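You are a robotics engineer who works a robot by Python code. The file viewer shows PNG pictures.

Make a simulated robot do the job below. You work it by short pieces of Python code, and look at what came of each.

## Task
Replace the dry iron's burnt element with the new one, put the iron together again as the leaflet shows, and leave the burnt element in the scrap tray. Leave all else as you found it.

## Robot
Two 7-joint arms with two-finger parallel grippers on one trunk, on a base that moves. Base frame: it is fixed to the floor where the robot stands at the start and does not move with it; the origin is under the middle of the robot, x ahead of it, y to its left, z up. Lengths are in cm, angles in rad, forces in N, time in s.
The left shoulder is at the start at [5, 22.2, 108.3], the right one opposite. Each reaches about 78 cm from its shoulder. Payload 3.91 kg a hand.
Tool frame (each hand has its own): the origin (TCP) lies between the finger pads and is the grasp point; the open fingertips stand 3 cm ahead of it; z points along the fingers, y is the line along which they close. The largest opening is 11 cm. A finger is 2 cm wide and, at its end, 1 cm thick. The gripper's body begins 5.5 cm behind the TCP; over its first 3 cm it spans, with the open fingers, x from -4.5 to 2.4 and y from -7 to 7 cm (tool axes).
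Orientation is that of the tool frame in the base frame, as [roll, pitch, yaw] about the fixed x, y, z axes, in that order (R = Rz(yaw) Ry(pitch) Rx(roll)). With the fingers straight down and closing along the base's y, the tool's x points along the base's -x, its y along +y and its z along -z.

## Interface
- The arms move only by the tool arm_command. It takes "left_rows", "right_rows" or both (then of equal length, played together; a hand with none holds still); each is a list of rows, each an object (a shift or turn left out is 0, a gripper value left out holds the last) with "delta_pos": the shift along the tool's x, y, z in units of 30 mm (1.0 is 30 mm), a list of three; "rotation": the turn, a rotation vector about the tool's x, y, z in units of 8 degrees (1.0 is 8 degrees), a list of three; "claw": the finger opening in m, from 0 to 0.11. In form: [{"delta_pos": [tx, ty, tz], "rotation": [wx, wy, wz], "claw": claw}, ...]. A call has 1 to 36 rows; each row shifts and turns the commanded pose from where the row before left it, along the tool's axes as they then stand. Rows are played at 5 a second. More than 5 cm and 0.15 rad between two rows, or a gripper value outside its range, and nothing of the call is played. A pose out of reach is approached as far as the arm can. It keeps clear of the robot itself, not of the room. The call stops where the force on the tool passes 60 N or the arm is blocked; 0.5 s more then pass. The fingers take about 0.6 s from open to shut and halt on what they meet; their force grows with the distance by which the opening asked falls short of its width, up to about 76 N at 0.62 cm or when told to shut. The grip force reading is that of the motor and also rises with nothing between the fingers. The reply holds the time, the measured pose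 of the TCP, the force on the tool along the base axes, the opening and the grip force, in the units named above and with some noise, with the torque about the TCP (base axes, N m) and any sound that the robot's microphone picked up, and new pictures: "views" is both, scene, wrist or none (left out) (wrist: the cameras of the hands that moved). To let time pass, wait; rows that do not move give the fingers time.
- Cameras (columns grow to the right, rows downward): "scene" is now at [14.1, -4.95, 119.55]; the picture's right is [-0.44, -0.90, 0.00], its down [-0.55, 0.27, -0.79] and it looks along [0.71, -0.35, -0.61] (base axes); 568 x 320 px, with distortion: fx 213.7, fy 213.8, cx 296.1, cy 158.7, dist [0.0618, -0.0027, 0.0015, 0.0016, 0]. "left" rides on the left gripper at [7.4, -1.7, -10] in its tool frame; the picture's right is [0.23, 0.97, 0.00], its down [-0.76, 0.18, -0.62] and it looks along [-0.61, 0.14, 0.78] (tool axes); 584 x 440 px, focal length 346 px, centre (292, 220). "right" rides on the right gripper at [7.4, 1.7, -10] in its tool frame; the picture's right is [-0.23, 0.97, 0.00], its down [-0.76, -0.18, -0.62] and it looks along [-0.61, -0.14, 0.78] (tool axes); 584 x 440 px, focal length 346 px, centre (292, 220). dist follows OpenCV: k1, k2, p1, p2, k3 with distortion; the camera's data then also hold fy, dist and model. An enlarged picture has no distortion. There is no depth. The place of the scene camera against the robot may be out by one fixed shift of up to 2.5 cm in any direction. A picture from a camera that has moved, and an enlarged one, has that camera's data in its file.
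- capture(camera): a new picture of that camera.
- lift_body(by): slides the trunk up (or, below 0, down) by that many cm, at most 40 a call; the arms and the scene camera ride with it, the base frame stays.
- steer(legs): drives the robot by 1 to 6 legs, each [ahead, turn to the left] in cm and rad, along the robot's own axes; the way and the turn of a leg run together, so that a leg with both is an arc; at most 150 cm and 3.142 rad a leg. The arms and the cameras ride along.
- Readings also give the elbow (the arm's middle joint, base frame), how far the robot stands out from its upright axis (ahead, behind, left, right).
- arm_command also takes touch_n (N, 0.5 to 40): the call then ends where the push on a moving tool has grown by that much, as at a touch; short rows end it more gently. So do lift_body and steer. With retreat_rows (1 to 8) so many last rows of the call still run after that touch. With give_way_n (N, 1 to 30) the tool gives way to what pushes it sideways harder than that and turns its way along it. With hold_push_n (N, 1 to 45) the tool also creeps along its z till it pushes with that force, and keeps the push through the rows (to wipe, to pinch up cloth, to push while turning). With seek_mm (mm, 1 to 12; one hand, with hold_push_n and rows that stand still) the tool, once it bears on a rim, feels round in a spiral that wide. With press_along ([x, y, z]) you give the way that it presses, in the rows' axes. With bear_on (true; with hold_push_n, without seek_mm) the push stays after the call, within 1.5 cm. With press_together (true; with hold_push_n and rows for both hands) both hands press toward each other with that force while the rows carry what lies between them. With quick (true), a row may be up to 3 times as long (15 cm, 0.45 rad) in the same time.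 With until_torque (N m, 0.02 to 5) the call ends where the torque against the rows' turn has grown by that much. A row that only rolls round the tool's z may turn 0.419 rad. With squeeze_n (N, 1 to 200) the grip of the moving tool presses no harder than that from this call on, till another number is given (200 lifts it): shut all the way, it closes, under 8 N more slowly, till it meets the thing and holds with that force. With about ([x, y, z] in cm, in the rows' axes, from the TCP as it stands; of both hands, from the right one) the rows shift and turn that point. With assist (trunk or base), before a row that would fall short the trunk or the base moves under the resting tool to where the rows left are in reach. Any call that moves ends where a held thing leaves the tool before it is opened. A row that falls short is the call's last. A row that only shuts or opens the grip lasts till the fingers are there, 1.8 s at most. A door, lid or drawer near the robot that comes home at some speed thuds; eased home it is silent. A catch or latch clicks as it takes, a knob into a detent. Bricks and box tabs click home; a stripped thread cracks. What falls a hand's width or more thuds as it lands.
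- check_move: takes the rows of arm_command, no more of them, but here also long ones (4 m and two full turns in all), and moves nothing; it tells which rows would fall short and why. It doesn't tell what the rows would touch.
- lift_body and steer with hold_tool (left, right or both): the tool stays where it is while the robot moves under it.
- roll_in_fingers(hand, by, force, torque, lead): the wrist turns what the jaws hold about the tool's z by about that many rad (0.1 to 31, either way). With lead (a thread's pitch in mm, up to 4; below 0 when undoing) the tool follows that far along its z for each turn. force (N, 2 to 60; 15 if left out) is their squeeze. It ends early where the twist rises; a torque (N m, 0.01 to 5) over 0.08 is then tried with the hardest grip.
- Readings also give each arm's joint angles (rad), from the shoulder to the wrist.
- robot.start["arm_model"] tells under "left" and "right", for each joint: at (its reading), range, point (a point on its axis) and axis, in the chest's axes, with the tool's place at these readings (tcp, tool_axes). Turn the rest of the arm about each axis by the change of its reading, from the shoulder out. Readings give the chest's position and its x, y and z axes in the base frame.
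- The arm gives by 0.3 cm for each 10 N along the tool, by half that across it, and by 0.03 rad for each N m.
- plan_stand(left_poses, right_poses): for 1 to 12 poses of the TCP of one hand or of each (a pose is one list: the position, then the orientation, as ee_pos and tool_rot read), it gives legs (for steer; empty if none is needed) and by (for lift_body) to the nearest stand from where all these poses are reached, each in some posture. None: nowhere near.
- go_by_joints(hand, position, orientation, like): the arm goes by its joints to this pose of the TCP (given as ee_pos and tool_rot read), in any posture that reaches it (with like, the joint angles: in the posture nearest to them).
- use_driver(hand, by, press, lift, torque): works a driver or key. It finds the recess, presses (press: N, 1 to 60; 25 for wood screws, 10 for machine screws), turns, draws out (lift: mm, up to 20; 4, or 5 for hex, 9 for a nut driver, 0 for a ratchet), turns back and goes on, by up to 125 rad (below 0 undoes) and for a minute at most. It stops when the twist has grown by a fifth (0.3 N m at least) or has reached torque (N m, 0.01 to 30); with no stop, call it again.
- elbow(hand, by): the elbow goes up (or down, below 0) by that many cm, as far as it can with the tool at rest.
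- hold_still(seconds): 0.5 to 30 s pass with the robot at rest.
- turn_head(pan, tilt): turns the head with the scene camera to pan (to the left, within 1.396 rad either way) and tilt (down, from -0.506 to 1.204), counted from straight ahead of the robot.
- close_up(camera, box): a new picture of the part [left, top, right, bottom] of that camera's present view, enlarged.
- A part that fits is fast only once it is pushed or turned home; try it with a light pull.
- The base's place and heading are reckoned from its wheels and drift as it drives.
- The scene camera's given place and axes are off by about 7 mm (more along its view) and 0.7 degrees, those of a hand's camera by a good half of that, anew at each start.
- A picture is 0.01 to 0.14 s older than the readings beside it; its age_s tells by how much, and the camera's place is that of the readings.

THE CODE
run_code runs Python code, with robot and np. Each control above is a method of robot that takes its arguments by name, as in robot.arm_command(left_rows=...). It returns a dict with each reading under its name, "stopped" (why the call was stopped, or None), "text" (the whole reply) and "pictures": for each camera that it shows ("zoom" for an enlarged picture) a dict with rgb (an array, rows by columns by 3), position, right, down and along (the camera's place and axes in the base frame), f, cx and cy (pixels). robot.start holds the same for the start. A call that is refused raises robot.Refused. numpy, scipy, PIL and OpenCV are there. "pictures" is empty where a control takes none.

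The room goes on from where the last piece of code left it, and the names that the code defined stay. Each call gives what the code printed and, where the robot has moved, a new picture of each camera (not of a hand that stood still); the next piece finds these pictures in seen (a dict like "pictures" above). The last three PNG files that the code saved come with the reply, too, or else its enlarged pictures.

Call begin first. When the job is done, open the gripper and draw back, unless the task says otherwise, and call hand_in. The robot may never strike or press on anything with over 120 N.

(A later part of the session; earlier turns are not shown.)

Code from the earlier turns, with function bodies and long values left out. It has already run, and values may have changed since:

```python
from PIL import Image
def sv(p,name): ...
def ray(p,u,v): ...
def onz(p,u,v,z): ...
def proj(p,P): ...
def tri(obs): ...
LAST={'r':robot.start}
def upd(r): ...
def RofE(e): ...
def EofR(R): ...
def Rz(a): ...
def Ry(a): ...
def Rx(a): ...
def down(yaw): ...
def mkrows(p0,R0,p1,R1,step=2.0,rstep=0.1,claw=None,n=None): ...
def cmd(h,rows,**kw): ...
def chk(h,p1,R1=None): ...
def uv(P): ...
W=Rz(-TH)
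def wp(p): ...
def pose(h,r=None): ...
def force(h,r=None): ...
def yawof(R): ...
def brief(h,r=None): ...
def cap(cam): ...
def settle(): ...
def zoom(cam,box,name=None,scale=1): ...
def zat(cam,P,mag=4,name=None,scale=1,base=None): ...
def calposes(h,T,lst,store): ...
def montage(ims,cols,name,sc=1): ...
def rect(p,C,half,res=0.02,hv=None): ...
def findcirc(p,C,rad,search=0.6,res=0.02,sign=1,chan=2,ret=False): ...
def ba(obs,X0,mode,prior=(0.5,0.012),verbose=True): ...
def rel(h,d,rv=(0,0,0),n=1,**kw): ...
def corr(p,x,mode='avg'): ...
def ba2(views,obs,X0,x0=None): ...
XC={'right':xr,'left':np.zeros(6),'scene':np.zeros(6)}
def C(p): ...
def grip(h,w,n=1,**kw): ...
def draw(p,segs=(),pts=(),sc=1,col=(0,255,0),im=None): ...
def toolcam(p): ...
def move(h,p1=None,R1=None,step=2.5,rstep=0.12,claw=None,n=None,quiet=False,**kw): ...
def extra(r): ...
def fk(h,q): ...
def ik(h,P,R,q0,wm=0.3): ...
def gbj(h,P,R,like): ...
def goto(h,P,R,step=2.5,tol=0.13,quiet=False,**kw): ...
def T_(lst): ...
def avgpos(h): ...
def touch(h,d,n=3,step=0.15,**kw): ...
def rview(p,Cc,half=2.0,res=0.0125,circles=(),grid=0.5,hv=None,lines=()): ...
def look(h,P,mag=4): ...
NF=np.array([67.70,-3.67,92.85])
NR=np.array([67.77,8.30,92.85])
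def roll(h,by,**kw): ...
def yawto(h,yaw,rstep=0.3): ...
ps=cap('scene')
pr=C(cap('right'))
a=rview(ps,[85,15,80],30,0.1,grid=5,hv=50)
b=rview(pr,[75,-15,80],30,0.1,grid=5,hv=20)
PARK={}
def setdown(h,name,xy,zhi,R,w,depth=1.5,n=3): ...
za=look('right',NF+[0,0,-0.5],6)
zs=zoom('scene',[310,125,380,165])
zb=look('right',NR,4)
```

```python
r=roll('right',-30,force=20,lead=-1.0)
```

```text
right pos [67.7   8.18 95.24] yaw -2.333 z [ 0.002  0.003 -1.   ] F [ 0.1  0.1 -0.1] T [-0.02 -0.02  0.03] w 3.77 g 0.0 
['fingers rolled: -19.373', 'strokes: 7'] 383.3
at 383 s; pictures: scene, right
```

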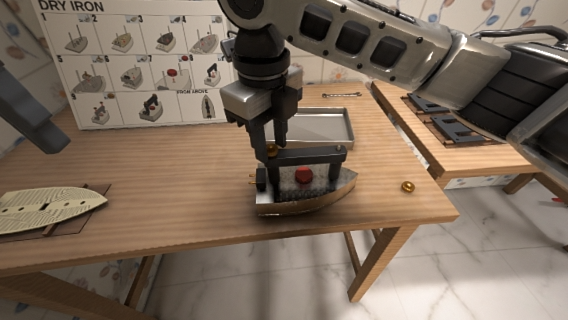

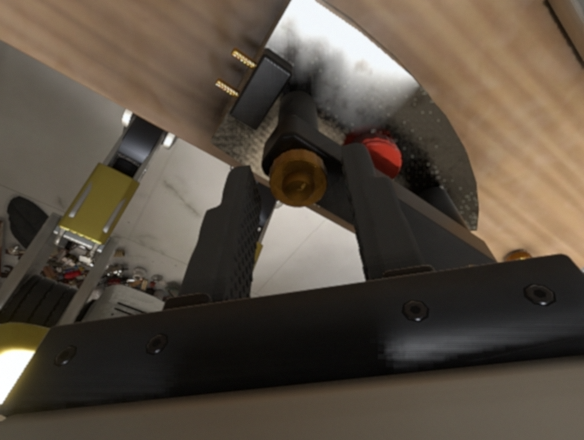

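```python
print(LAST['r']['trunk travel left (down, up)'],LAST['r']['right_joint angles'],pose('left')[0],W@np.array(LAST['r']['right_elbow']))
r=roll('right',-15,force=20,lead=-1.0)
print(LAST['r']['trunk travel left (down, up)'],LAST['r']['right_joint angles'],pose('left')[0])
```

```text
[-33.8, 14.5] [1.412, 0.194, -1.229, 1.59, 1.414, -1.876, -2.623] [ 59.175  34.026 106.15 ] [ 59.067 -18.241 105.9  ]
right pos [67.74  8.3  96.1 ] yaw -2.327 z [-0.002  0.006 -1.   ] F [-0.   0.5  0. ] T [0.03 0.   0.  ] w 2.39 g 19.7 STOP:it has come off its thread and is still held
['fingers rolled: -6.283', 'strokes: 3', 'stopped: it has come off its thread and is still held'] 412.5
[-33.2, 15.0] [1.511, 0.208, -1.318, 1.578, 1.515, -1.808, -2.62] [ 59.175  34.026 106.16 ]
at 413 s; pictures: scene, right
```

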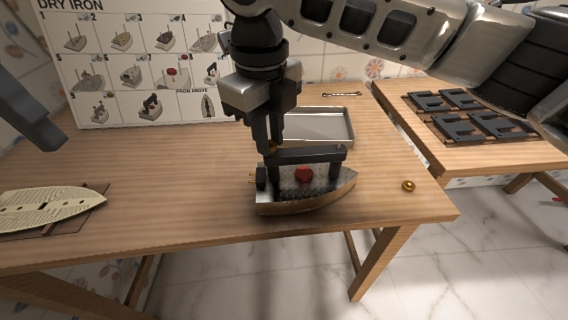

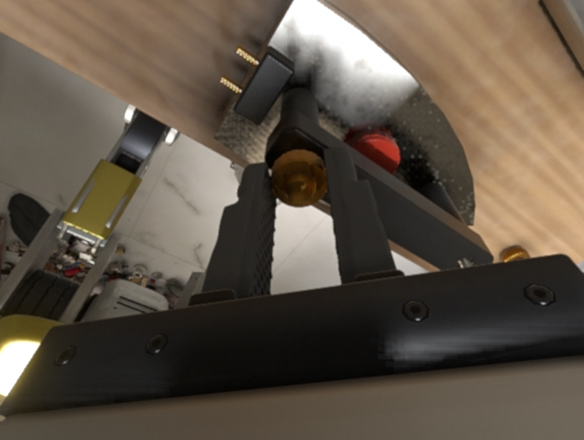

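```python
rel('right',[0,0,1.0],n=4); brief('right'); rel('right',[0,0,3],n=3)
yawto('right',0)
goto('right',[70.5,-20,100],down(0)); goto('right',[70.5,-20,87],down(0))
if setdown('right','capR',(70.5,-20),84.0,down(0),3.8):
    rel('right',[0,0,4],n=4); settle(); z=look('right',[68.5,-20,81],3); Image.fromarray(rview(z,[68.25,-20,81.1],4.5,0.02,hv=3,circles=[([66,-20],1.23),([70.5,-20],1.23)])).save('a.png')
```

```text
right pos [67.71  8.29 97.03] yaw -2.327 z [-0.002  0.006 -1.   ] F [ 0.2  0.2 -0.9] T [ 0.    0.   -0.02] w 2.38 g 22.3 
right pos [ 70.58 -20.18  99.91] yaw -0.000 z [-0.003 -0.    -1.   ] F [-1.7  0.1  0. ] T [0. 0. 0.] w 2.38 g 22.2 
right pos [ 70.45 -19.95  86.96] yaw -0.001 z [ 0.003 -0.001 -1.   ] F [-0.  -1.8 -0.5] T [ 0.04 -0.01 -0.01] w 2.38 g 22.3 
right pos [ 70.41 -19.9   84.  ] yaw 0.001 z [ 0.004  0.001 -1.   ] F [ 1.2 -0.7 -1.2] T [-0.01  0.02  0.  ] w 2.38 g 22.2 
right pos [ 70.59 -20.02  83.31] yaw 0.001 z [ 0.002  0.001 -1.   ] F [0.2 0.3 0.3] T [-0.01 -0.03  0.  ] w 2.38 g 22.7 STOP:stopped in row 14 (right hand): the force on the tool changed by as much as was asked; the commanded pose now lies on the row's line, as far along as the tool got
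capR [ 70.534 -19.869  83.259]
right pos [ 70.5  -19.89  83.24] yaw -0.008 z [ 0.003  0.001 -1.   ] F [-0.1 -0.1 -0.2] T [ 0.03  0.01 -0.01] w 3.78 g 0.1
at 434 s; pictures: scene, right, a.png
```

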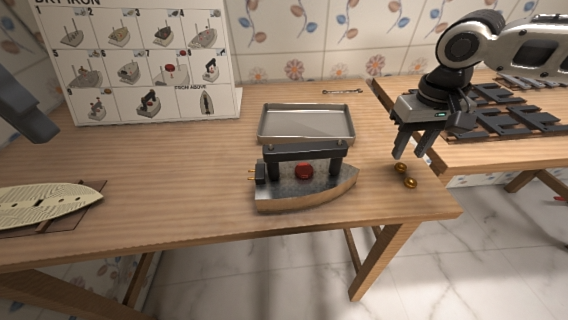

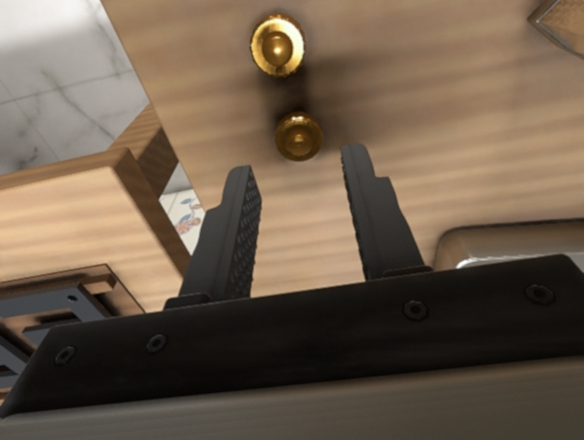

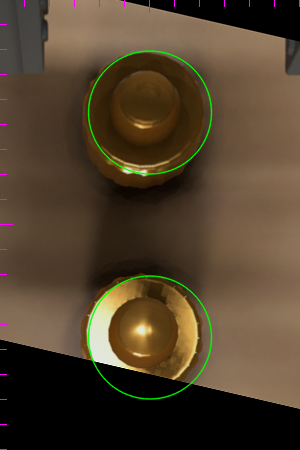

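```python
goto('right',[66,-24,102],down(0),quiet=True)
CALL=[]
def calposes(h,T,lst,store,mag=1.8):
    for yaw,tx,ty,d,ox,oy in lst:
        R=down(yaw)@Rx(tx)@Ry(ty)
        P=T-R@np.array([ox,oy,d])
        t=chk(h,P,R)
        if 'every row' not in t: print('skip',yaw,t[:100]); continue
        r=move(h,P,R,quiet=True); settle()
        if r['stopped']: print(r['stopped']); break
        b=cap(h); store.append((b,zat(h,T,mag,base=b))); print(yaw,(W@np.array(LAST['r'][h+'_elbow'])).round(0),end=' ')
T=np.array([70.7,53,81.2])
move('left',[66,50,102],down(0))
calposes('left',T,[(0,0,0,18,0,0),(0,0,0,11,0,0),(-0.6,0,0,13,0,0),(0.2,0,-0.3,14,-1,0),(0.7,0,0,12,0,0),(1.57,0,0,11,-1,0),(1.57,0,0,20,0,0),(1.57,0.3,0,14,0,0),(1.57,-0.25,0,14,0,0),(2.3,0,0,12,0,0),(3.1,0,0,11,0,0),(3.1,0,0,18,0,0),(1.7,0,-0.3,14,-1,0),(1.57,0,0.25,14,1,0)],CALL)
montage([c[1]['rgb'] for c in CALL],4,'a.png',0.5)
```

```text
left pos [ 65.77  49.84 101.71] yaw -0.003 z [-0.003  0.003 -1.   ] F [0.1 1.7 0.1] T [-0.01  0.02  0.  ] w 10.98 g 0.1 
0 [ 43.  58. 111.] 0 [ 43.  58. 109.] skip -0.6 left hand would fall short: row 2, 3, 4, 5 (row 2: joint 7 at its end (1 is at the shoulder); short 
0.2 [ 33.  60. 109.] 0.7 [ 42.  58. 109.] 1.57 [ 42.  58. 109.] 1.57 [ 44.  58. 111.] 1.57 [ 33.  60. 109.] 1.57 [ 50.  53. 110.] 2.3 [ 42.  58. 108.] 3.1 [ 43.  58. 108.] 3.1 [ 43.  58. 109.] 1.7 [ 47.  56. 108.] 1.57 [ 42.  58. 108.]
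at 464 s; pictures: scene, right, left, a.png
```

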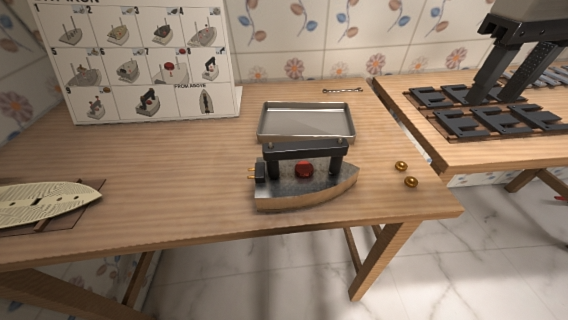

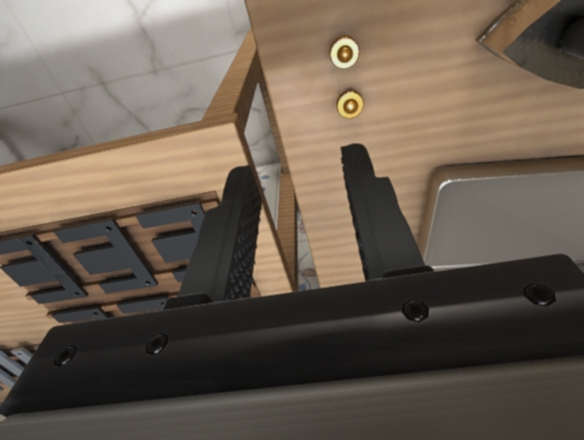

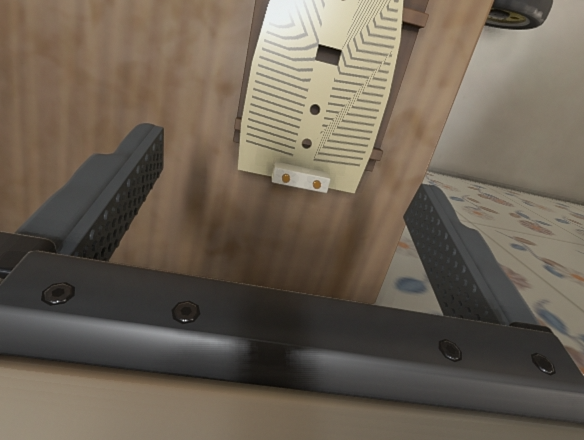

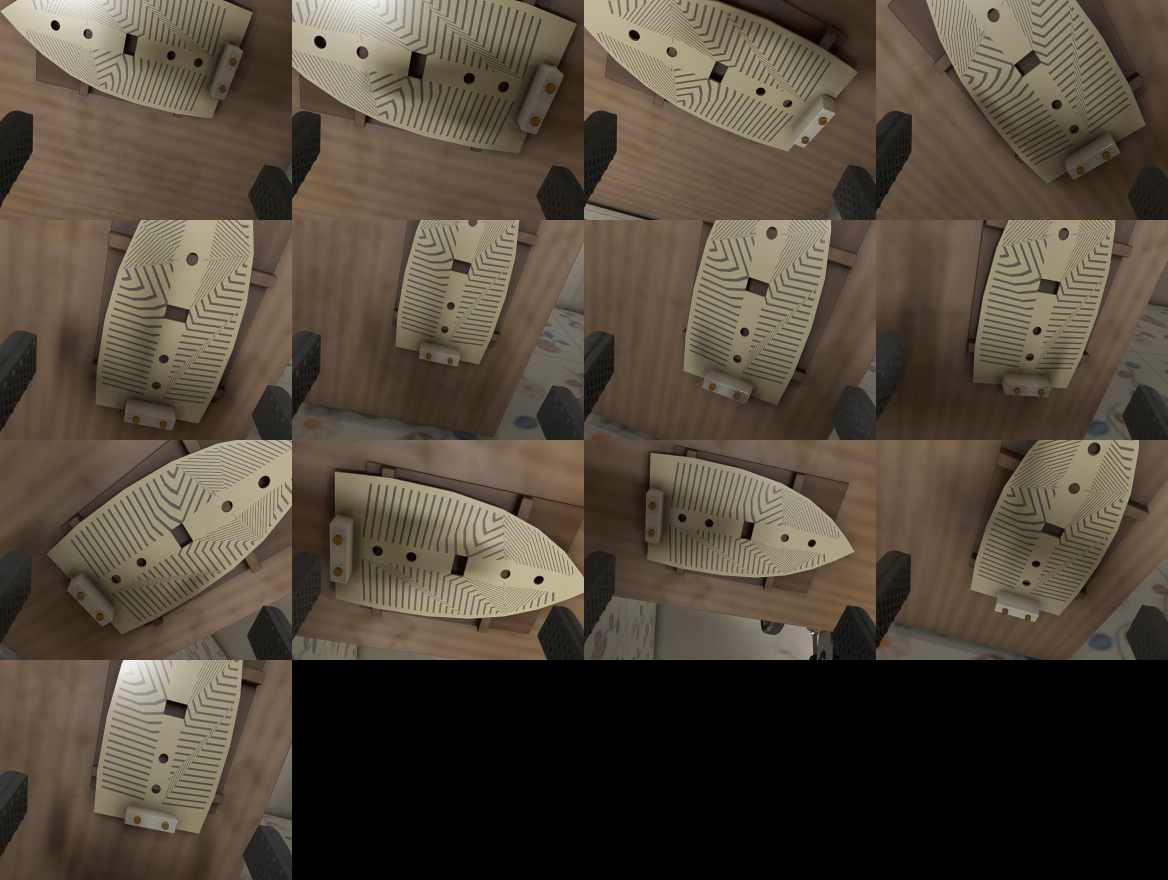

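```python
hp=[(171,55),(469-292,78),(760-584,91),(1057-876,104),(164,359-220),(451-292,306-220),(745-584,331-220),(1037-876,330-220),(141,562-440),(411-292,557-440),(709-584,523-440),(1036-876,564-440),(163,758-660)]
print(np.mean([b['tR'].T@(b['position']-b['tp']) for b,z in CALL],0))
ob=[(c[1],0,np.array([2*u,2*v])) for c,(u,v) in zip(CALL,hp)]
x0=ba(ob,[np.array([70.7,56,81.2])],'avg')
HC=x0[6:9]; q=corr(CALL[10][1],x0[:6])
HA,HB,HD=[onz(q,2*(u-584),2*(v-440),HC[2]) for u,v in [(812,543),(785,538),(682,518)]]; print(HA,HB,HC,HD)
O=[]
for i,(b,z) in enumerate(CALL):
    qz=corr(z,x0[:6])
    for k,Hk in enumerate((HA,HB,HC,HD)):
        u,v=proj(qz,Hk)
        if 20<u<564 and 20<v<420:
            P,s=findcirc(qz,Hk,0.38,search=0.35,chan=1); O.append((z,i,k,proj(qz,P),0.5))
xl,EH=ba2(CALL,O,[HA,HB,HC,HD],x0[:6]); XC['left']=xl
im=rview(C(CALL[10][1]),EH[2]+[0,-3,0],6,0.02,hv=11,circles=[(h_,0.38) for h_ in EH],grid=1); Image.fromarray(im).save('a.png')
```

```text
[ 7.402 -1.69  -9.949]
avg x [-0.055 -0.293 -0.086  0.006 -0.004  0.005] X [[69.138 54.69  81.331]] rms 0.06702002045733532 
 [0.06 0.01 0.07 0.09 0.04 0.1  0.04 0.02 0.09 0.07 0.06 0.11 0.03]
[69.046 45.039 81.331] [69.046 47.624 81.331] [69.138 54.69  81.331] [69.127 57.03  81.331]
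x [-0.0777, -0.1187, -0.2727, 0.0105, -0.0014, -0.0019] sd [0.1071, 0.126, 0.2143, 0.0036, 0.0058, 0.0063]
[[69.12  45.124 81.394]
 [69.123 47.719 81.399]
 [69.131 54.707 81.391]
 [69.134 57.101 81.396]]
res [0.124 0.311 0.628] view pos [0.035, 0.0417, 0.0129, 0.0002, 0.0002, 0.0001]
at 464 s; pictures: a.png
```

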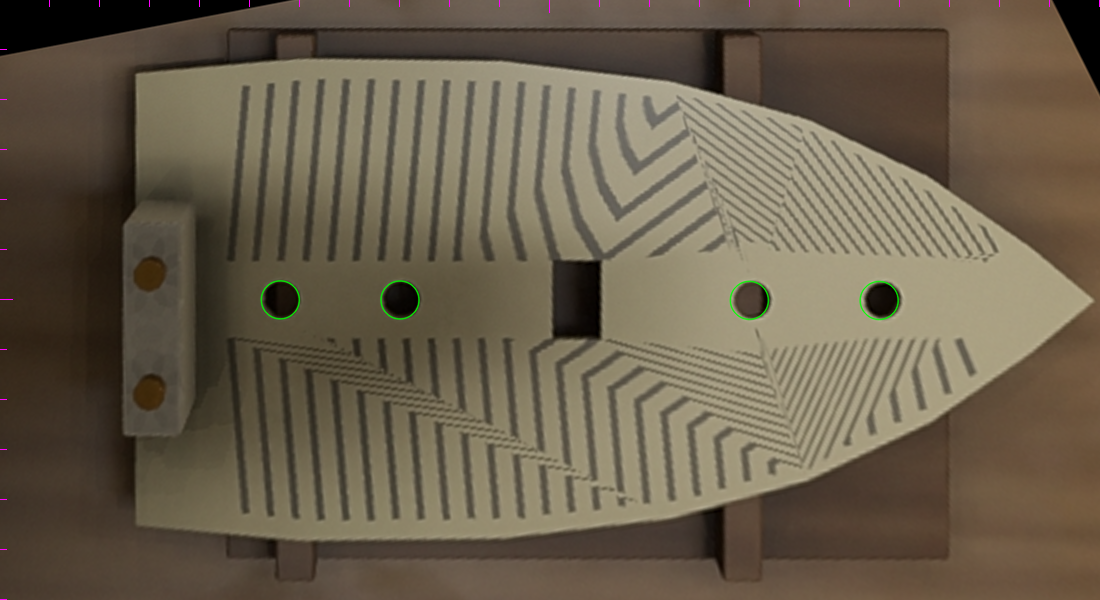

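```python
move('left',[66,45,102],down(1.57),quiet=True)
goto('left',[67.7,2.3,102],down(1.58),claw=5); settle()
SF=np.array([67.70,-3.67,93.0]); SR=np.array([67.77,8.30,93.0])
LS=[]
for P,y in [([67.7,2.3,102],1.58),([64,2.3,101],0.0),([71,2.3,101],3.1)]:
    yawto('left',y); goto('left',P,down(y),claw=11 if y!=1.58 else 5); settle()
    LS.append((look('left',SF,5),look('left',SR,5)))
ims=[rview(z[k],S,1.6,0.01,circles=[(S,0.19)]) for k,S in enumerate((SF,SR)) for z in LS]
montage(ims,3,'a.png')
```

```text
left pos [ 67.57   2.26 101.93] yaw 1.581 z [ 0.001 -0.001 -1.   ] F [ 0.3 -0.5 -0.3] T [ 0.02 -0.01  0.  ] w 4.99 g 0.2 
left pos [ 67.76   2.18 101.9 ] yaw 1.582 z [-0.001 -0.    -1.   ] F [ 0.5  0.5 -0.1] T [-0.01 -0.   -0.03] w 4.99 g 0.0 
left pos [ 64.11   2.38 100.86] yaw -0.001 z [ 0.     0.004 -1.   ] F [0.1 0.6 0.1] T [ 0.02 -0.01 -0.02] w 11.0 g 0.0 
left pos [ 71.02   2.26 101.04] yaw 3.100 z [ 0.003  0.002 -1.   ] F [-0.2  0.   0. ] T [-0.01  0.   -0.01] w 11.0 g 0.0
at 485 s; pictures: scene, left, a.png
```

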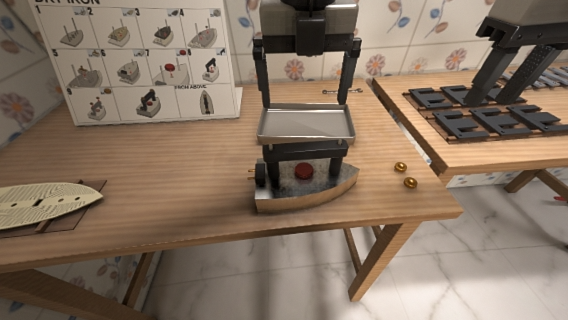

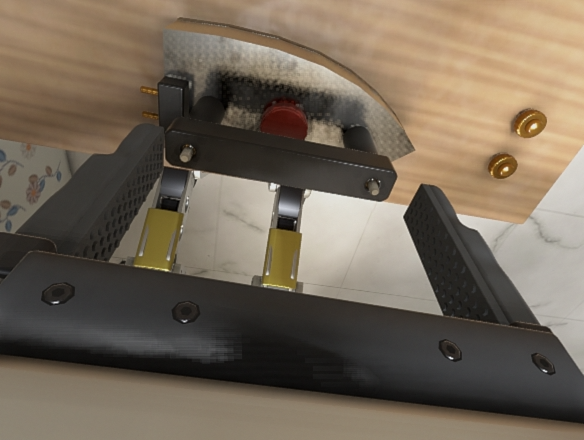

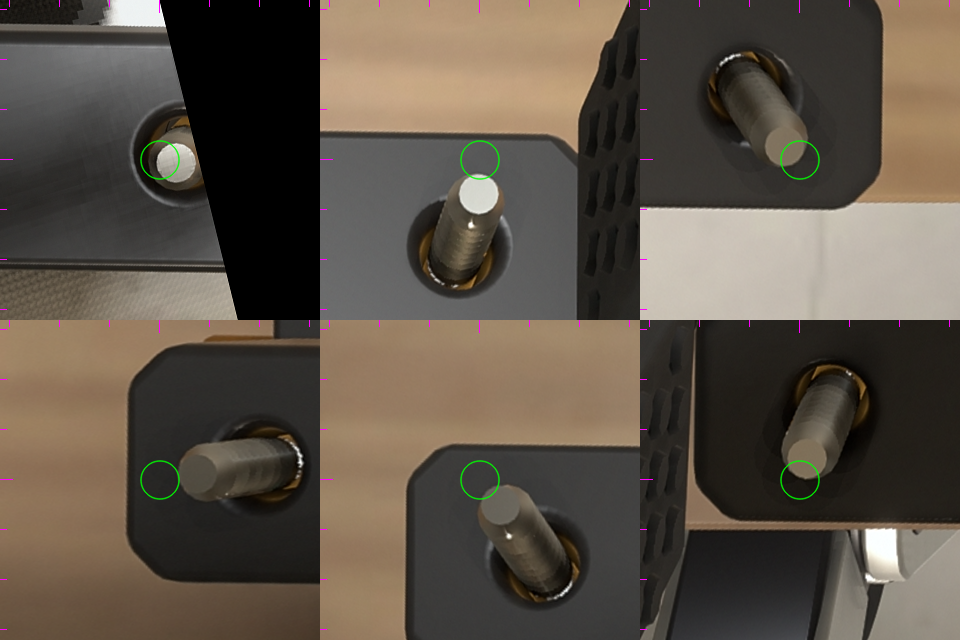

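```python
def pick(p,Cc,half,res,x,y,hv=None):
    hv=hv or half
    P=np.array([Cc[0]+half-(y+0.5)*res,Cc[1]+hv-(x+0.5)*res,Cc[2]]); u,v=proj(p,P); return (p,u,v)
print(tri([pick(LS[i][0],SF,1.6,0.01,x,y) for i,(x,y) in enumerate([(176,162),(479-320,194),(785-640,147)])]))
print(tri([pick(LS[i][1],SR,1.6,0.01,x,y) for i,(x,y) in enumerate([(198,474-320),(501-320,505-320),(806-640,458-320)])]))
print(tri([pick(LS[i][0],SF,1.6,0.01,x,y) for i,(x,y) in enumerate([(183,154),(459-320,247),(754-640,97)])]))
print(tri([pick(LS[i][1],SR,1.6,0.01,x,y) for i,(x,y) in enumerate([(261,465-320),(537-320,556-320),(828-640,408-320)])]))
za_=za; print(onz(za,299,235,92.6),onz(za,297,175,91.7))
```

```text
(array([67.603, -3.752, 92.566]), [0.053, 0.014, 0.065])
(array([67.769,  8.283, 92.562]), [0.051, 0.018, 0.064])
(array([67.596, -3.759, 91.651]), [0.045, 0.006, 0.043])
(array([67.776,  8.271, 91.643]), [0.068, 0.018, 0.068])
[67.695 -3.629 92.6  ] [67.634 -3.605 91.7  ]
at 485 s; pictures: none, as the robot has not moved
```

```python
SF=np.array([67.61,-3.73,92.57]); SR=np.array([67.77,8.29,92.57])
def ironframe(SF,SR):
    d=SR-SF; return (SF+SR)/2, np.arctan2(d[1],d[0])
IC,IY=ironframe(SF,SR); print(IC,IY)
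yawto('left',IY); goto('left',[IC[0],IC[1],98],down(IY),claw=4.2)
goto('left',[IC[0],IC[1],92.4],down(IY),step=1,tol=0.1)
grip('left',0,squeeze_n=30); settle(); brief('left')
GR={'handle':(avgpos('left'),pose('left')[1],IC.copy(),IY)}
HV=cap('left')
for i in range(3):
    r=rel('left',[0,0,1.0],n=4,touch_n=6); brief('left')
    if r['stopped']: break
zoom('scene',[240,110,380,220],'a.png')
```

```text
[67.69  2.28 92.57] 1.5574859648107757
left pos [67.87  2.33 97.94] yaw 1.557 z [-0.003  0.006 -1.   ] F [0.2 0.1 0.4] T [0.03 0.   0.03] w 4.24 g 0.0 
left pos [67.61  2.3  92.43] yaw 1.557 z [-0.001 -0.002 -1.   ] F [-0.4  0.4 -0.8] T [-0.03 -0.    0.  ] w 4.24 g 0.1 
left pos [67.64  2.29 92.43] yaw 1.559 z [ 0.002 -0.002 -1.   ] F [ 0.  -0.7 -0.1] T [ 0.05 -0.01  0.03] w 2.56 g 30.2 
left pos [67.65  2.4  93.25] yaw 1.563 z [ 0.004 -0.002 -1.   ] F [ 2.4 -1.1 -2.3] T [ 0.02 -0.06  0.13] w 2.56 g 30.0 
left pos [67.52  2.26 94.33] yaw 1.558 z [ 0.002 -0.003 -1.   ] F [-0.2  1.3 -1.9] T [-0.01 -0.03  0.02] w 2.56 g 30.5 
left pos [67.64  2.41 95.29] yaw 1.560 z [ 0.004 -0.005 -1.   ] F [ 1.5 -0.9 -1.7] T [-0.   -0.07  0.09] w 2.56 g 30.1
at 497 s; pictures: scene, left, a.png
```

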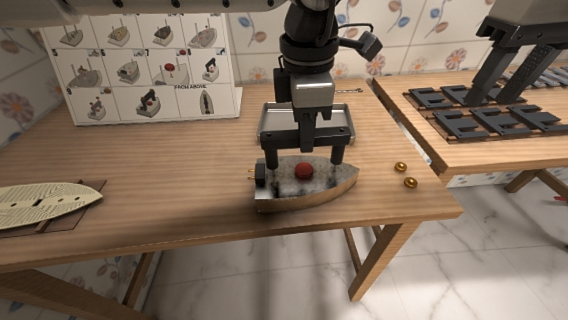

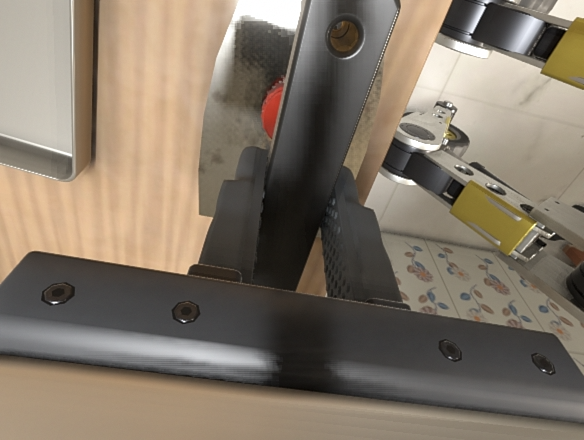

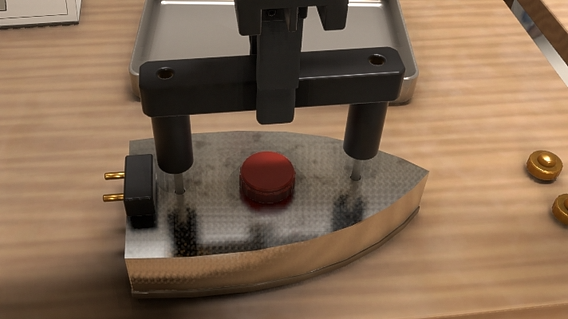

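```python
for i in range(3):
    r=rel('left',[0,0,2.2],n=8,touch_n=6); brief('left')
    if r['stopped']: break
settle(); GR['handle_up']=(avgpos('left'),pose('left')[1]); zoom('scene',[230,90,390,220],'a.png')
print(chk('left',[86,30,102],down(1.57)))
```

```text
left pos [67.61  2.31 97.49] yaw 1.558 z [ 0.004 -0.003 -1.   ] F [ 0.3 -0.5 -1.3] T [ 0.01 -0.09  0.06] w 2.56 g 30.1 
left pos [67.54  2.44 99.64] yaw 1.562 z [ 0.006 -0.005 -1.   ] F [ 1.5 -1.1 -1.4] T [-0.03 -0.13  0.11] w 2.56 g 30.0 
left pos [ 67.7    2.37 101.96] yaw 1.557 z [ 0.    -0.003 -1.   ] F [ 0.8  0.4 -1.4] T [ 0.02 -0.    0.02] w 2.56 g 30.1 
every row is in reach
at 504 s; pictures: scene, left, a.png
```

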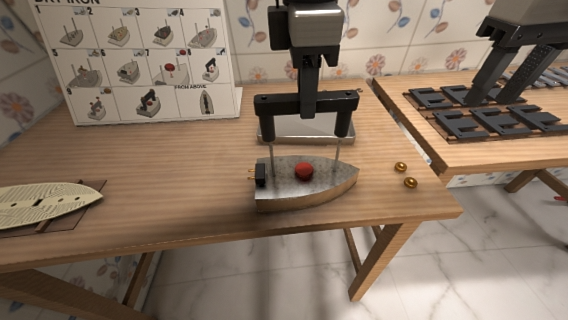

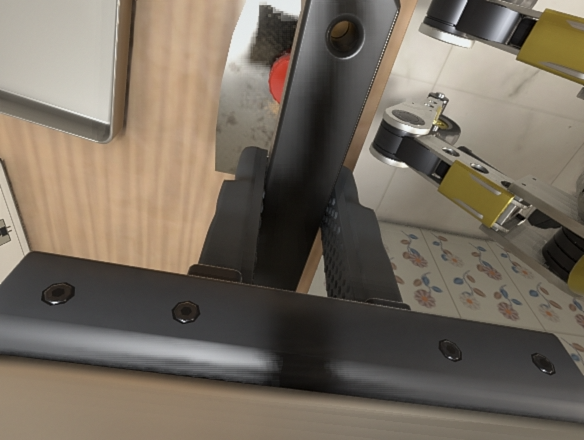

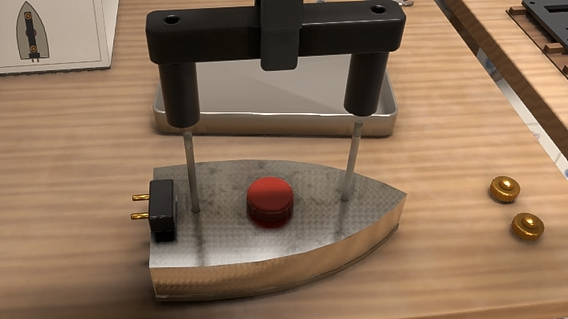

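```python
rel('left',[0,0,1.5],n=2)
print(chk('left',[87,30,88],down(1.57)))
move('left',[76,30,103],down(1.57),quiet=True); goto('left',[87,30,92],down(1.57))
if setdown('left','handle',(87,30),88.6,down(1.57),4.4,depth=1.8):
    HV2=cap('left'); rel('left',[0,0,3],n=4); rel('left',[0,0,6],n=3); brief('left')
```

```text
every row is in reach
left pos [87.1  30.01 91.95] yaw 1.574 z [-0.002  0.001 -1.   ] F [-1.3 -0.3 -1.8] T [0.02 0.01 0.  ] w 2.56 g 30.0 
left pos [87.07 30.03 88.72] yaw 1.573 z [-0.004  0.004 -1.   ] F [-0.1  0.  -1.3] T [-0.03 -0.    0.04] w 2.56 g 29.9 
left pos [87.02 29.99 87.84] yaw 1.573 z [-0.003  0.002 -1.   ] F [ 1.3 -0.1  0.3] T [-0.1  -0.02  0.03] w 2.56 g 30.4 STOP:stopped in row 14 (left hand): the force on the tool changed by as much as was asked; the commanded pose now lies on the row's line, as far along as the tool got
handle [86.94  29.989 87.78 ]
left pos [87.02 30.   87.84] yaw 1.572 z [-0.002 -0.    -1.   ] F [-0.2 -0.2 -0.4] T [ 0.   -0.01 -0.03] w 4.43 g 0.1 
left pos [86.99 29.94 97.04] yaw 1.572 z [-0.002 -0.    -1.   ] F [ 0.   0.  -0.2] T [-0.02  0.02  0.  ] w 4.43 g 0.0
at 520 s; pictures: scene, left
```

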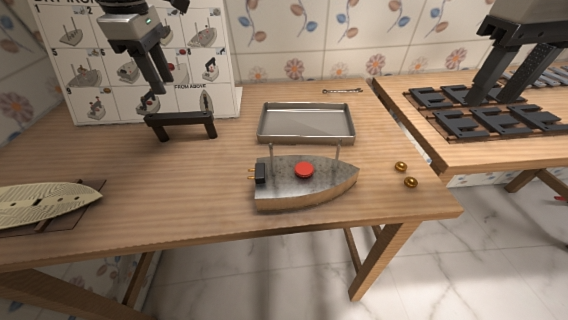

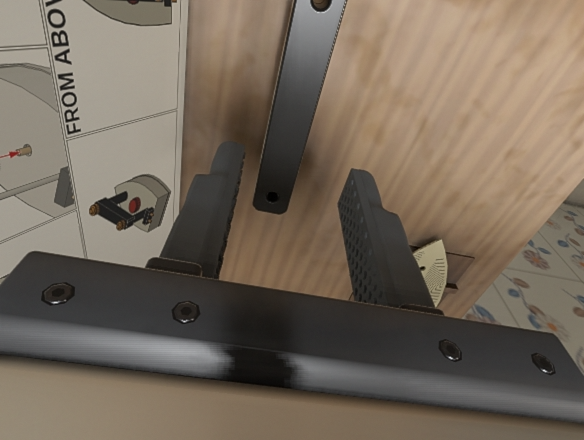

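```python
move('left',[66,40,103],down(1.57),quiet=True)
KN=np.array([67.69,2.2,86.4]); KV=[]
goto('right',[64,2.2,98],down(0),claw=7); settle(); KV.append(look('right',KN,4))
goto('right',[67.69,2.2,98],down(IY)); settle(); KV.append(look('right',KN,4))
goto('right',[67.69,2.2,92],down(IY),claw=5.5); settle(); KV.append(look('right',KN,3))
montage([rview(z,KN,2.6,0.0125,circles=[(KN,1.7)]) for z in KV],3,'a.png')
zoom('scene',[270,145,340,190],'b.png')
```

```text
right pos [64.12  2.3  97.91] yaw 0.002 z [ 0.001  0.001 -1.   ] F [ 0.5  0.7 -0.6] T [-0.01 -0.04 -0.01] w 6.98 g 0.1 
right pos [67.57  2.36 98.02] yaw 1.555 z [ 0.003 -0.006 -1.   ] F [ 0.5 -0.4 -0.5] T [-0.01 -0.02 -0.02] w 6.98 g 0.1 
right pos [67.56  2.08 92.06] yaw 1.556 z [ 0.002  0.008 -1.   ] F [-0.7 -0.1 -0.7] T [0.01 0.   0.02] w 5.48 g 0.1
at 534 s; pictures: scene, right, left, a.png, b.png
```

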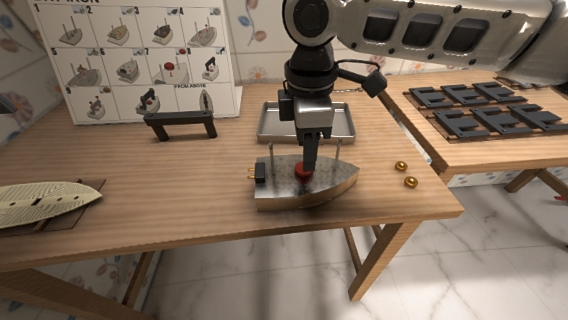

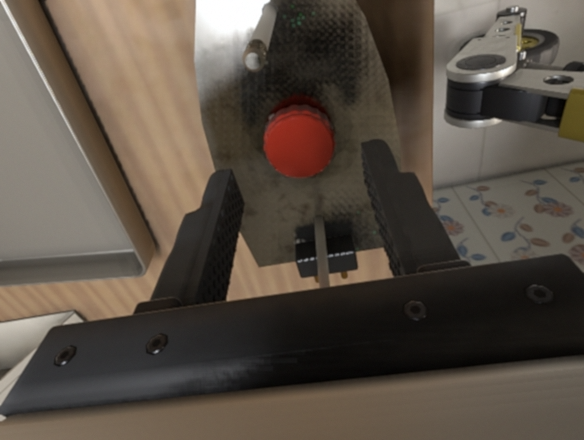

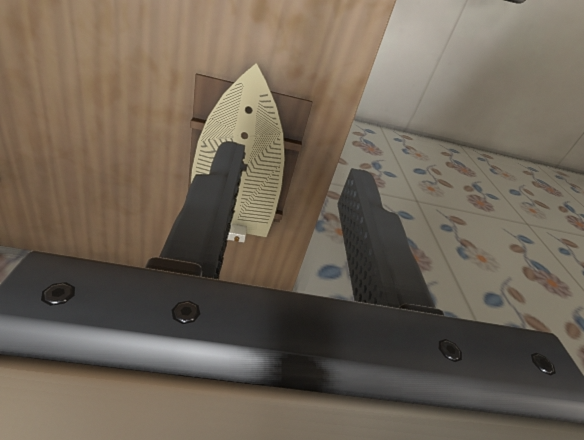

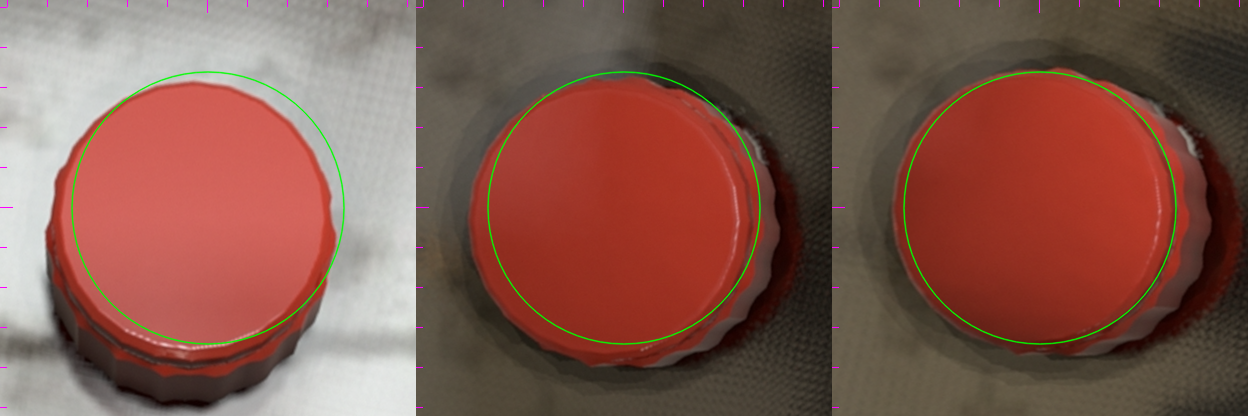

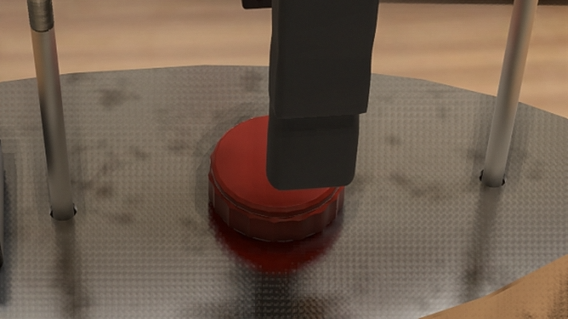

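```python
KN=np.array([67.66,2.37,86.4])
goto('right',[KN[0],KN[1],88.15],down(IY),step=1,tol=0.1)
grip('right',0,squeeze_n=30); settle(); brief('right')
GR['knob']=(avgpos('right'),pose('right')[1],IC.copy(),IY); print(GR['knob'][0])
KVg=look('right',KN,3)
for i in range(6):
    r=rel('right',[0,0,0.25],n=3,touch_n=10); settle(); brief('right')
    if r['stopped']: break
zoom('scene',[270,145,340,190],'b.png')
```

```text
right pos [67.62  2.41 88.04] yaw 1.564 z [-0.001 -0.002 -1.   ] F [0.9 0.4 0.4] T [ 0.01  0.02 -0.01] w 5.48 g 0.0 
right pos [67.6   2.44 88.06] yaw 1.566 z [ 0.008 -0.003 -1.   ] F [ 2.  -0.1  0.1] T [-0.02 -0.09  0.03] w 3.7 g 26.4 
[67.659  2.476 88.131]
right pos [67.65  2.53 88.32] yaw 1.566 z [ 0.008 -0.003 -1.   ] F [ 2.8  0.3 -1.9] T [ 0.01 -0.15 -0.02] w 3.7 g 27.2 
right pos [67.67  2.4  88.56] yaw 1.562 z [ 0.001  0.001 -1.   ] F [ 2.8  1.1 -2. ] T [ 0.01 -0.06  0.  ] w 3.7 g 26.2 
right pos [67.56  2.54 88.58] yaw 1.562 z [ 0.001 -0.    -1.   ] F [-0.1 -0.3 -2.1] T [-0.01 -0.    0.  ] w 3.7 g 26.8 
right pos [67.5   2.35 89.1 ] yaw 1.562 z [ 0.001 -0.    -1.   ] F [ 0.4  0.1 -3.1] T [-0.03  0.01 -0.03] w 3.7 g 26.1 
right pos [67.63  2.49 89.16] yaw 1.562 z [ 0.001 -0.    -1.   ] F [-0.6  0.1 -2.8] T [-0.03  0.05  0.02] w 3.7 g 26.6 
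right pos [67.58  2.57 89.48] yaw 1.564 z [ 0.002 -0.001 -1.   ] F [-0.3 -0.6 -3.3] T [ 0.    0.02 -0.03] w 3.7 g 26.5
at 547 s; pictures: scene, right, b.png
```

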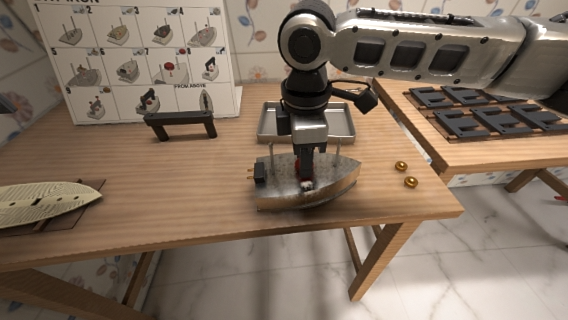

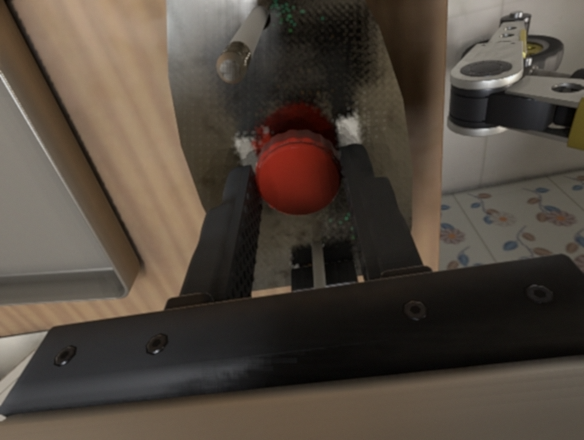

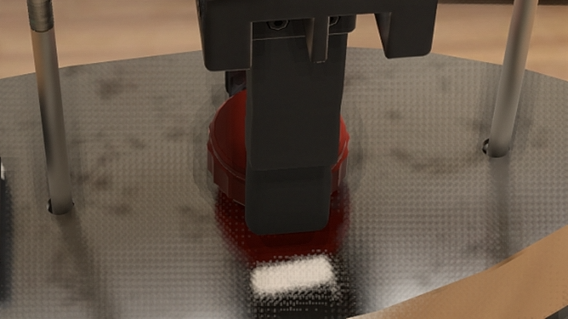

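```python
zoom('scene',[240,130,380,220],'a.png')
for i in range(7):
    if pose('right')[0][2]<88.2: break
    r=rel('right',[0,0,-0.22],n=3,touch_n=6); settle(); brief('right')
    if r['stopped']: break
zoom('scene',[240,130,380,220],'b.png')
```

```text
right pos [67.51  2.54 89.31] yaw 1.564 z [ 0.002 -0.001 -1.   ] F [ 0.2 -0.  -2.5] T [ 0.04  0.01 -0.01] w 3.7 g 26.9 
right pos [67.46  2.38 89.04] yaw 1.564 z [ 0.002 -0.001 -1.   ] F [ 0.2  0.3 -3.3] T [0.   0.04 0.03] w 3.7 g 26.8 
right pos [67.55  2.48 88.76] yaw 1.564 z [ 0.002 -0.001 -1.   ] F [ 0.3  0.1 -2.9] T [-0.02  0.01  0.02] w 3.7 g 26.2 
right pos [67.48  2.47 88.79] yaw 1.564 z [ 0.002 -0.001 -1.   ] F [-0.1 -0.  -0.1] T [-0.01  0.02  0.03] w 3.7 g 26.9 
right pos [67.47  2.38 88.68] yaw 1.562 z [ 0.004 -0.    -1.   ] F [-0.7 -0.8  4.9] T [ 0.   -0.01  0.01] w 3.7 g 26.9 
right pos [67.51  2.39 88.68] yaw 1.562 z [ 0.002 -0.    -1.   ] F [-2.7 -0.8  8.3] T [-0.02  0.07  0.  ] w 3.7 g 26.2 
right pos [67.5   2.41 88.67] yaw 1.562 z [ 0.006 -0.    -1.   ] F [-1.3 -1.4 10.4] T [-0.05  0.02 -0.01] w 3.7 g 26.9
at 557 s; pictures: scene, right, a.png, b.png
```

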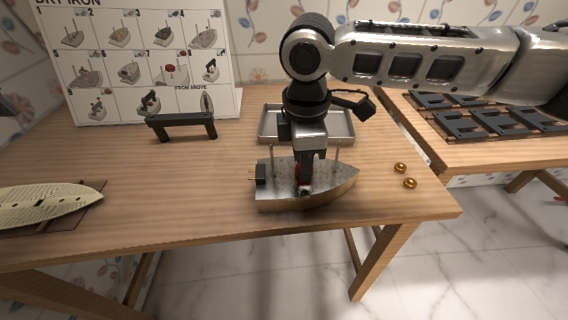

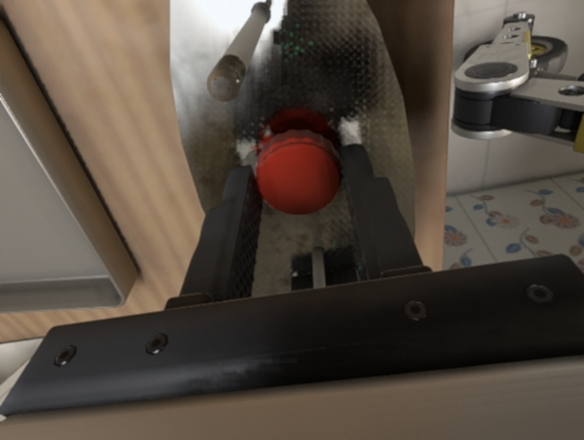

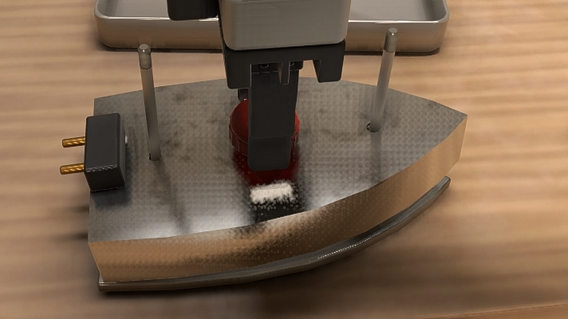

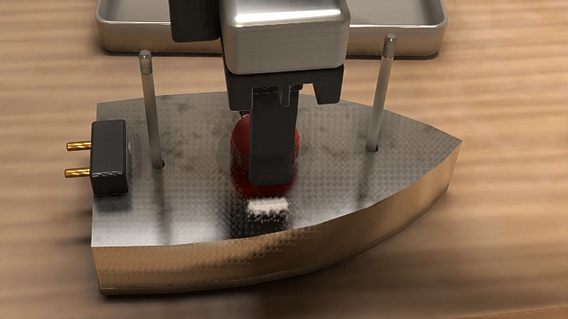

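```python
rel('right',[0,0,0.5],n=3); settle(); brief('right'); print(avgpos('right'))
rel('right',[0.13,0.03,0],n=2); settle(); brief('right'); print(avgpos('right'))
r=touch('right',[0,0,-0.9],4,0.06); settle(); brief('right'); print(avgpos('right'))
k2=look('right',KN,3); montage([KVg['rgb'],k2['rgb']],2,'a.png')
```

```text
right pos [67.69  2.48 88.52] yaw 1.562 z [ 0.006 -0.    -1.   ] F [ 2.8 -0.  -2.1] T [ 0.01 -0.13  0.  ] w 3.7 g 26.8 
[67.625  2.569 88.535]
right pos [67.78  2.52 88.47] yaw 1.563 z [-0.001 -0.001 -1.   ] F [-0.7  0.  -0.6] T [ 0.01  0.06 -0.03] w 3.7 g 27.0 
[67.731  2.559 88.526]
right pos [67.6   2.45 88.14] yaw 1.565 z [ 0.008 -0.004 -1.   ] F [0.4 0.8 0.7] T [ 0.01 -0.   -0.02] w 3.7 g 26.8 STOP:stopped in row 13 (right hand): the force on the tool changed by as much as was asked; the commanded pose now lies on the row's line, as far along as the tool got
right pos [67.64  2.44 88.14] yaw 1.564 z [-0.001  0.    -1.   ] F [ 0.1 -0.2  0.4] T [-0.01 -0.04 -0.01] w 3.7 g 26.8 
[67.657  2.504 88.154]
at 563 s; pictures: scene, right, a.png
```

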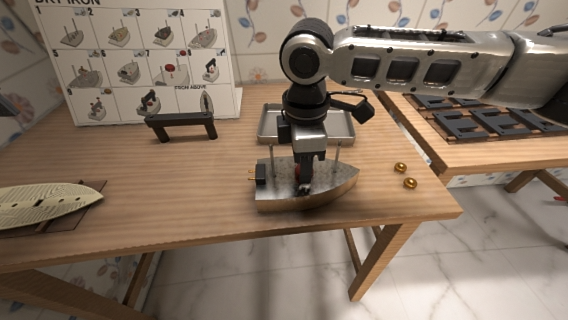

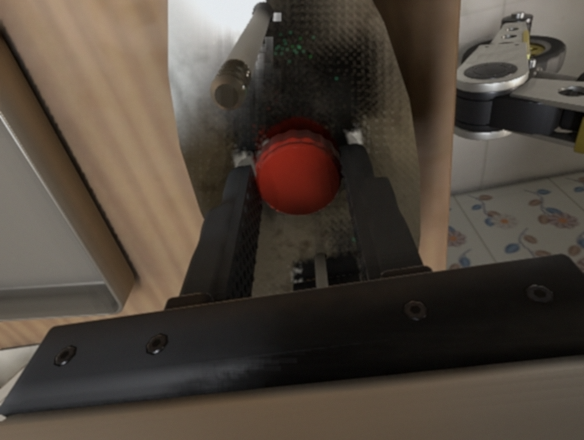

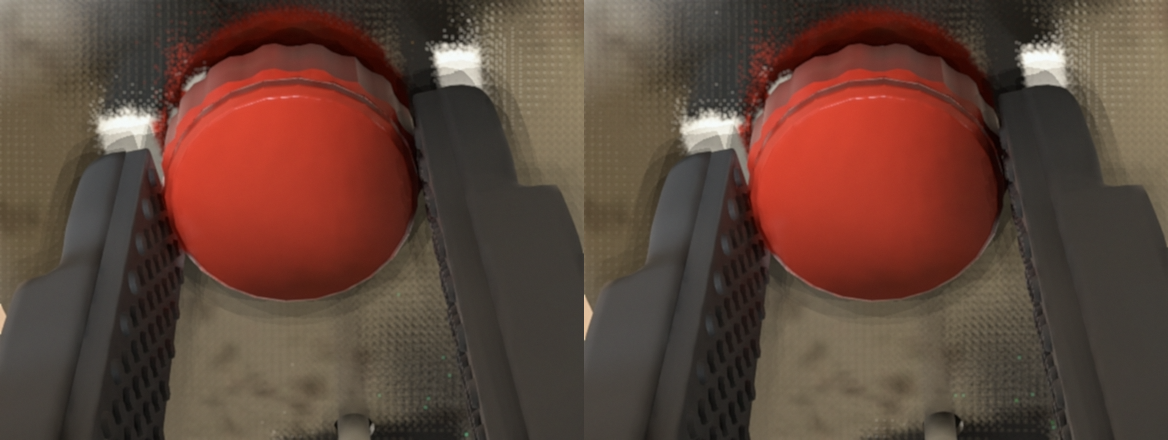

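```python
RH=down(IY)@Ry(1.08)
q,e=ik('left',np.array([67.77,8.4,87.0]),RH,LAST['r']['left_joint angles']); print(q,e,[p.round(0) for p in fk('left',q)[2]])
print(chk('left',[67.8,22,96],RH))
move('left',[67.8,22,96],RH,claw=6); print(LAST['r']['left_joint angles'])
print(chk('left',[67.77,8.4,88.0],RH))
```

```text
[ 0.929  0.702 -1.157  1.788 -1.281  0.8   -0.896] 0.00025692475568247727 [array([ 31.,  24., 109.]), array([ 31.,  31., 109.]), array([ 36.,  36., 105.]), array([51., 48., 95.]), array([57., 41., 95.]), array([68., 25., 96.]), array([68., 20., 93.])]
every row is in reach
left pos [67.8  21.88 96.07] yaw 1.563 z [-0.011 -0.88  -0.474] F [ 0.8 -0.1 -0.5] T [-0.04  0.03  0.  ] w 6.04 g 0.0 
[1.339, 1.131, -1.41, 1.855, -0.719, 0.935, -1.194]
every row is in reach
at 566 s; pictures: scene, left
```

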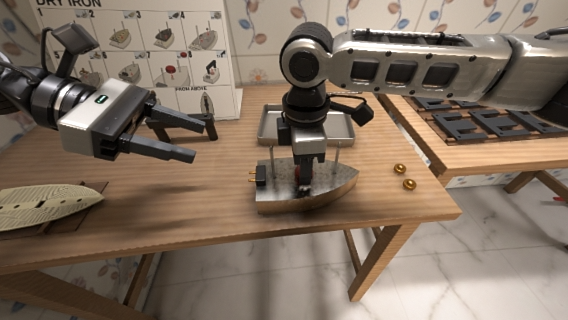

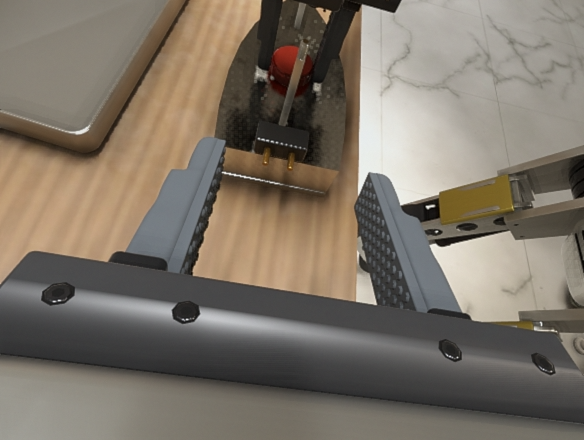

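```python
move('left',[67.8,14,91.5],RH,step=1.5,touch_n=5)
goto('left',[67.77,8.6,88.2],RH,step=1,touch_n=5)
r=touch('left',[0,0,-1.6],4,0.1); print(extra(r))
zoom('scene',[200,90,380,220],'a.png',1.5)
```

```text
left pos [67.77 14.   91.55] yaw 1.562 z [-0.014 -0.884 -0.468] F [-1.1  0.2  0.1] T [ 0.   -0.01 -0.02] w 6.04 g 0.1 
left pos [67.76  8.54 88.28] yaw 1.561 z [-0.013 -0.879 -0.476] F [-0.1 -0.6  0.1] T [-0.02  0.01 -0.01] w 6.04 g 0.1 
left pos [67.7   8.55 86.88] yaw 1.561 z [-0.013 -0.879 -0.476] F [-0.8  0.7  0.4] T [-0.   -0.04 -0.04] w 6.04 g 0.1 STOP:stopped in row 16 (left hand): the force on the tool changed by as much as was asked; the commanded pose now lies on the row's line, as far along as the tool got
["left joints allow a turn about the tool's z of: [2.094, -5.411]", "stopped in row 16 (left hand): the force on the tool changed by as much as was asked; the commanded pose now lies on the row's line, as far along as the tool got"]
at 578 s; pictures: scene, left, a.png
```

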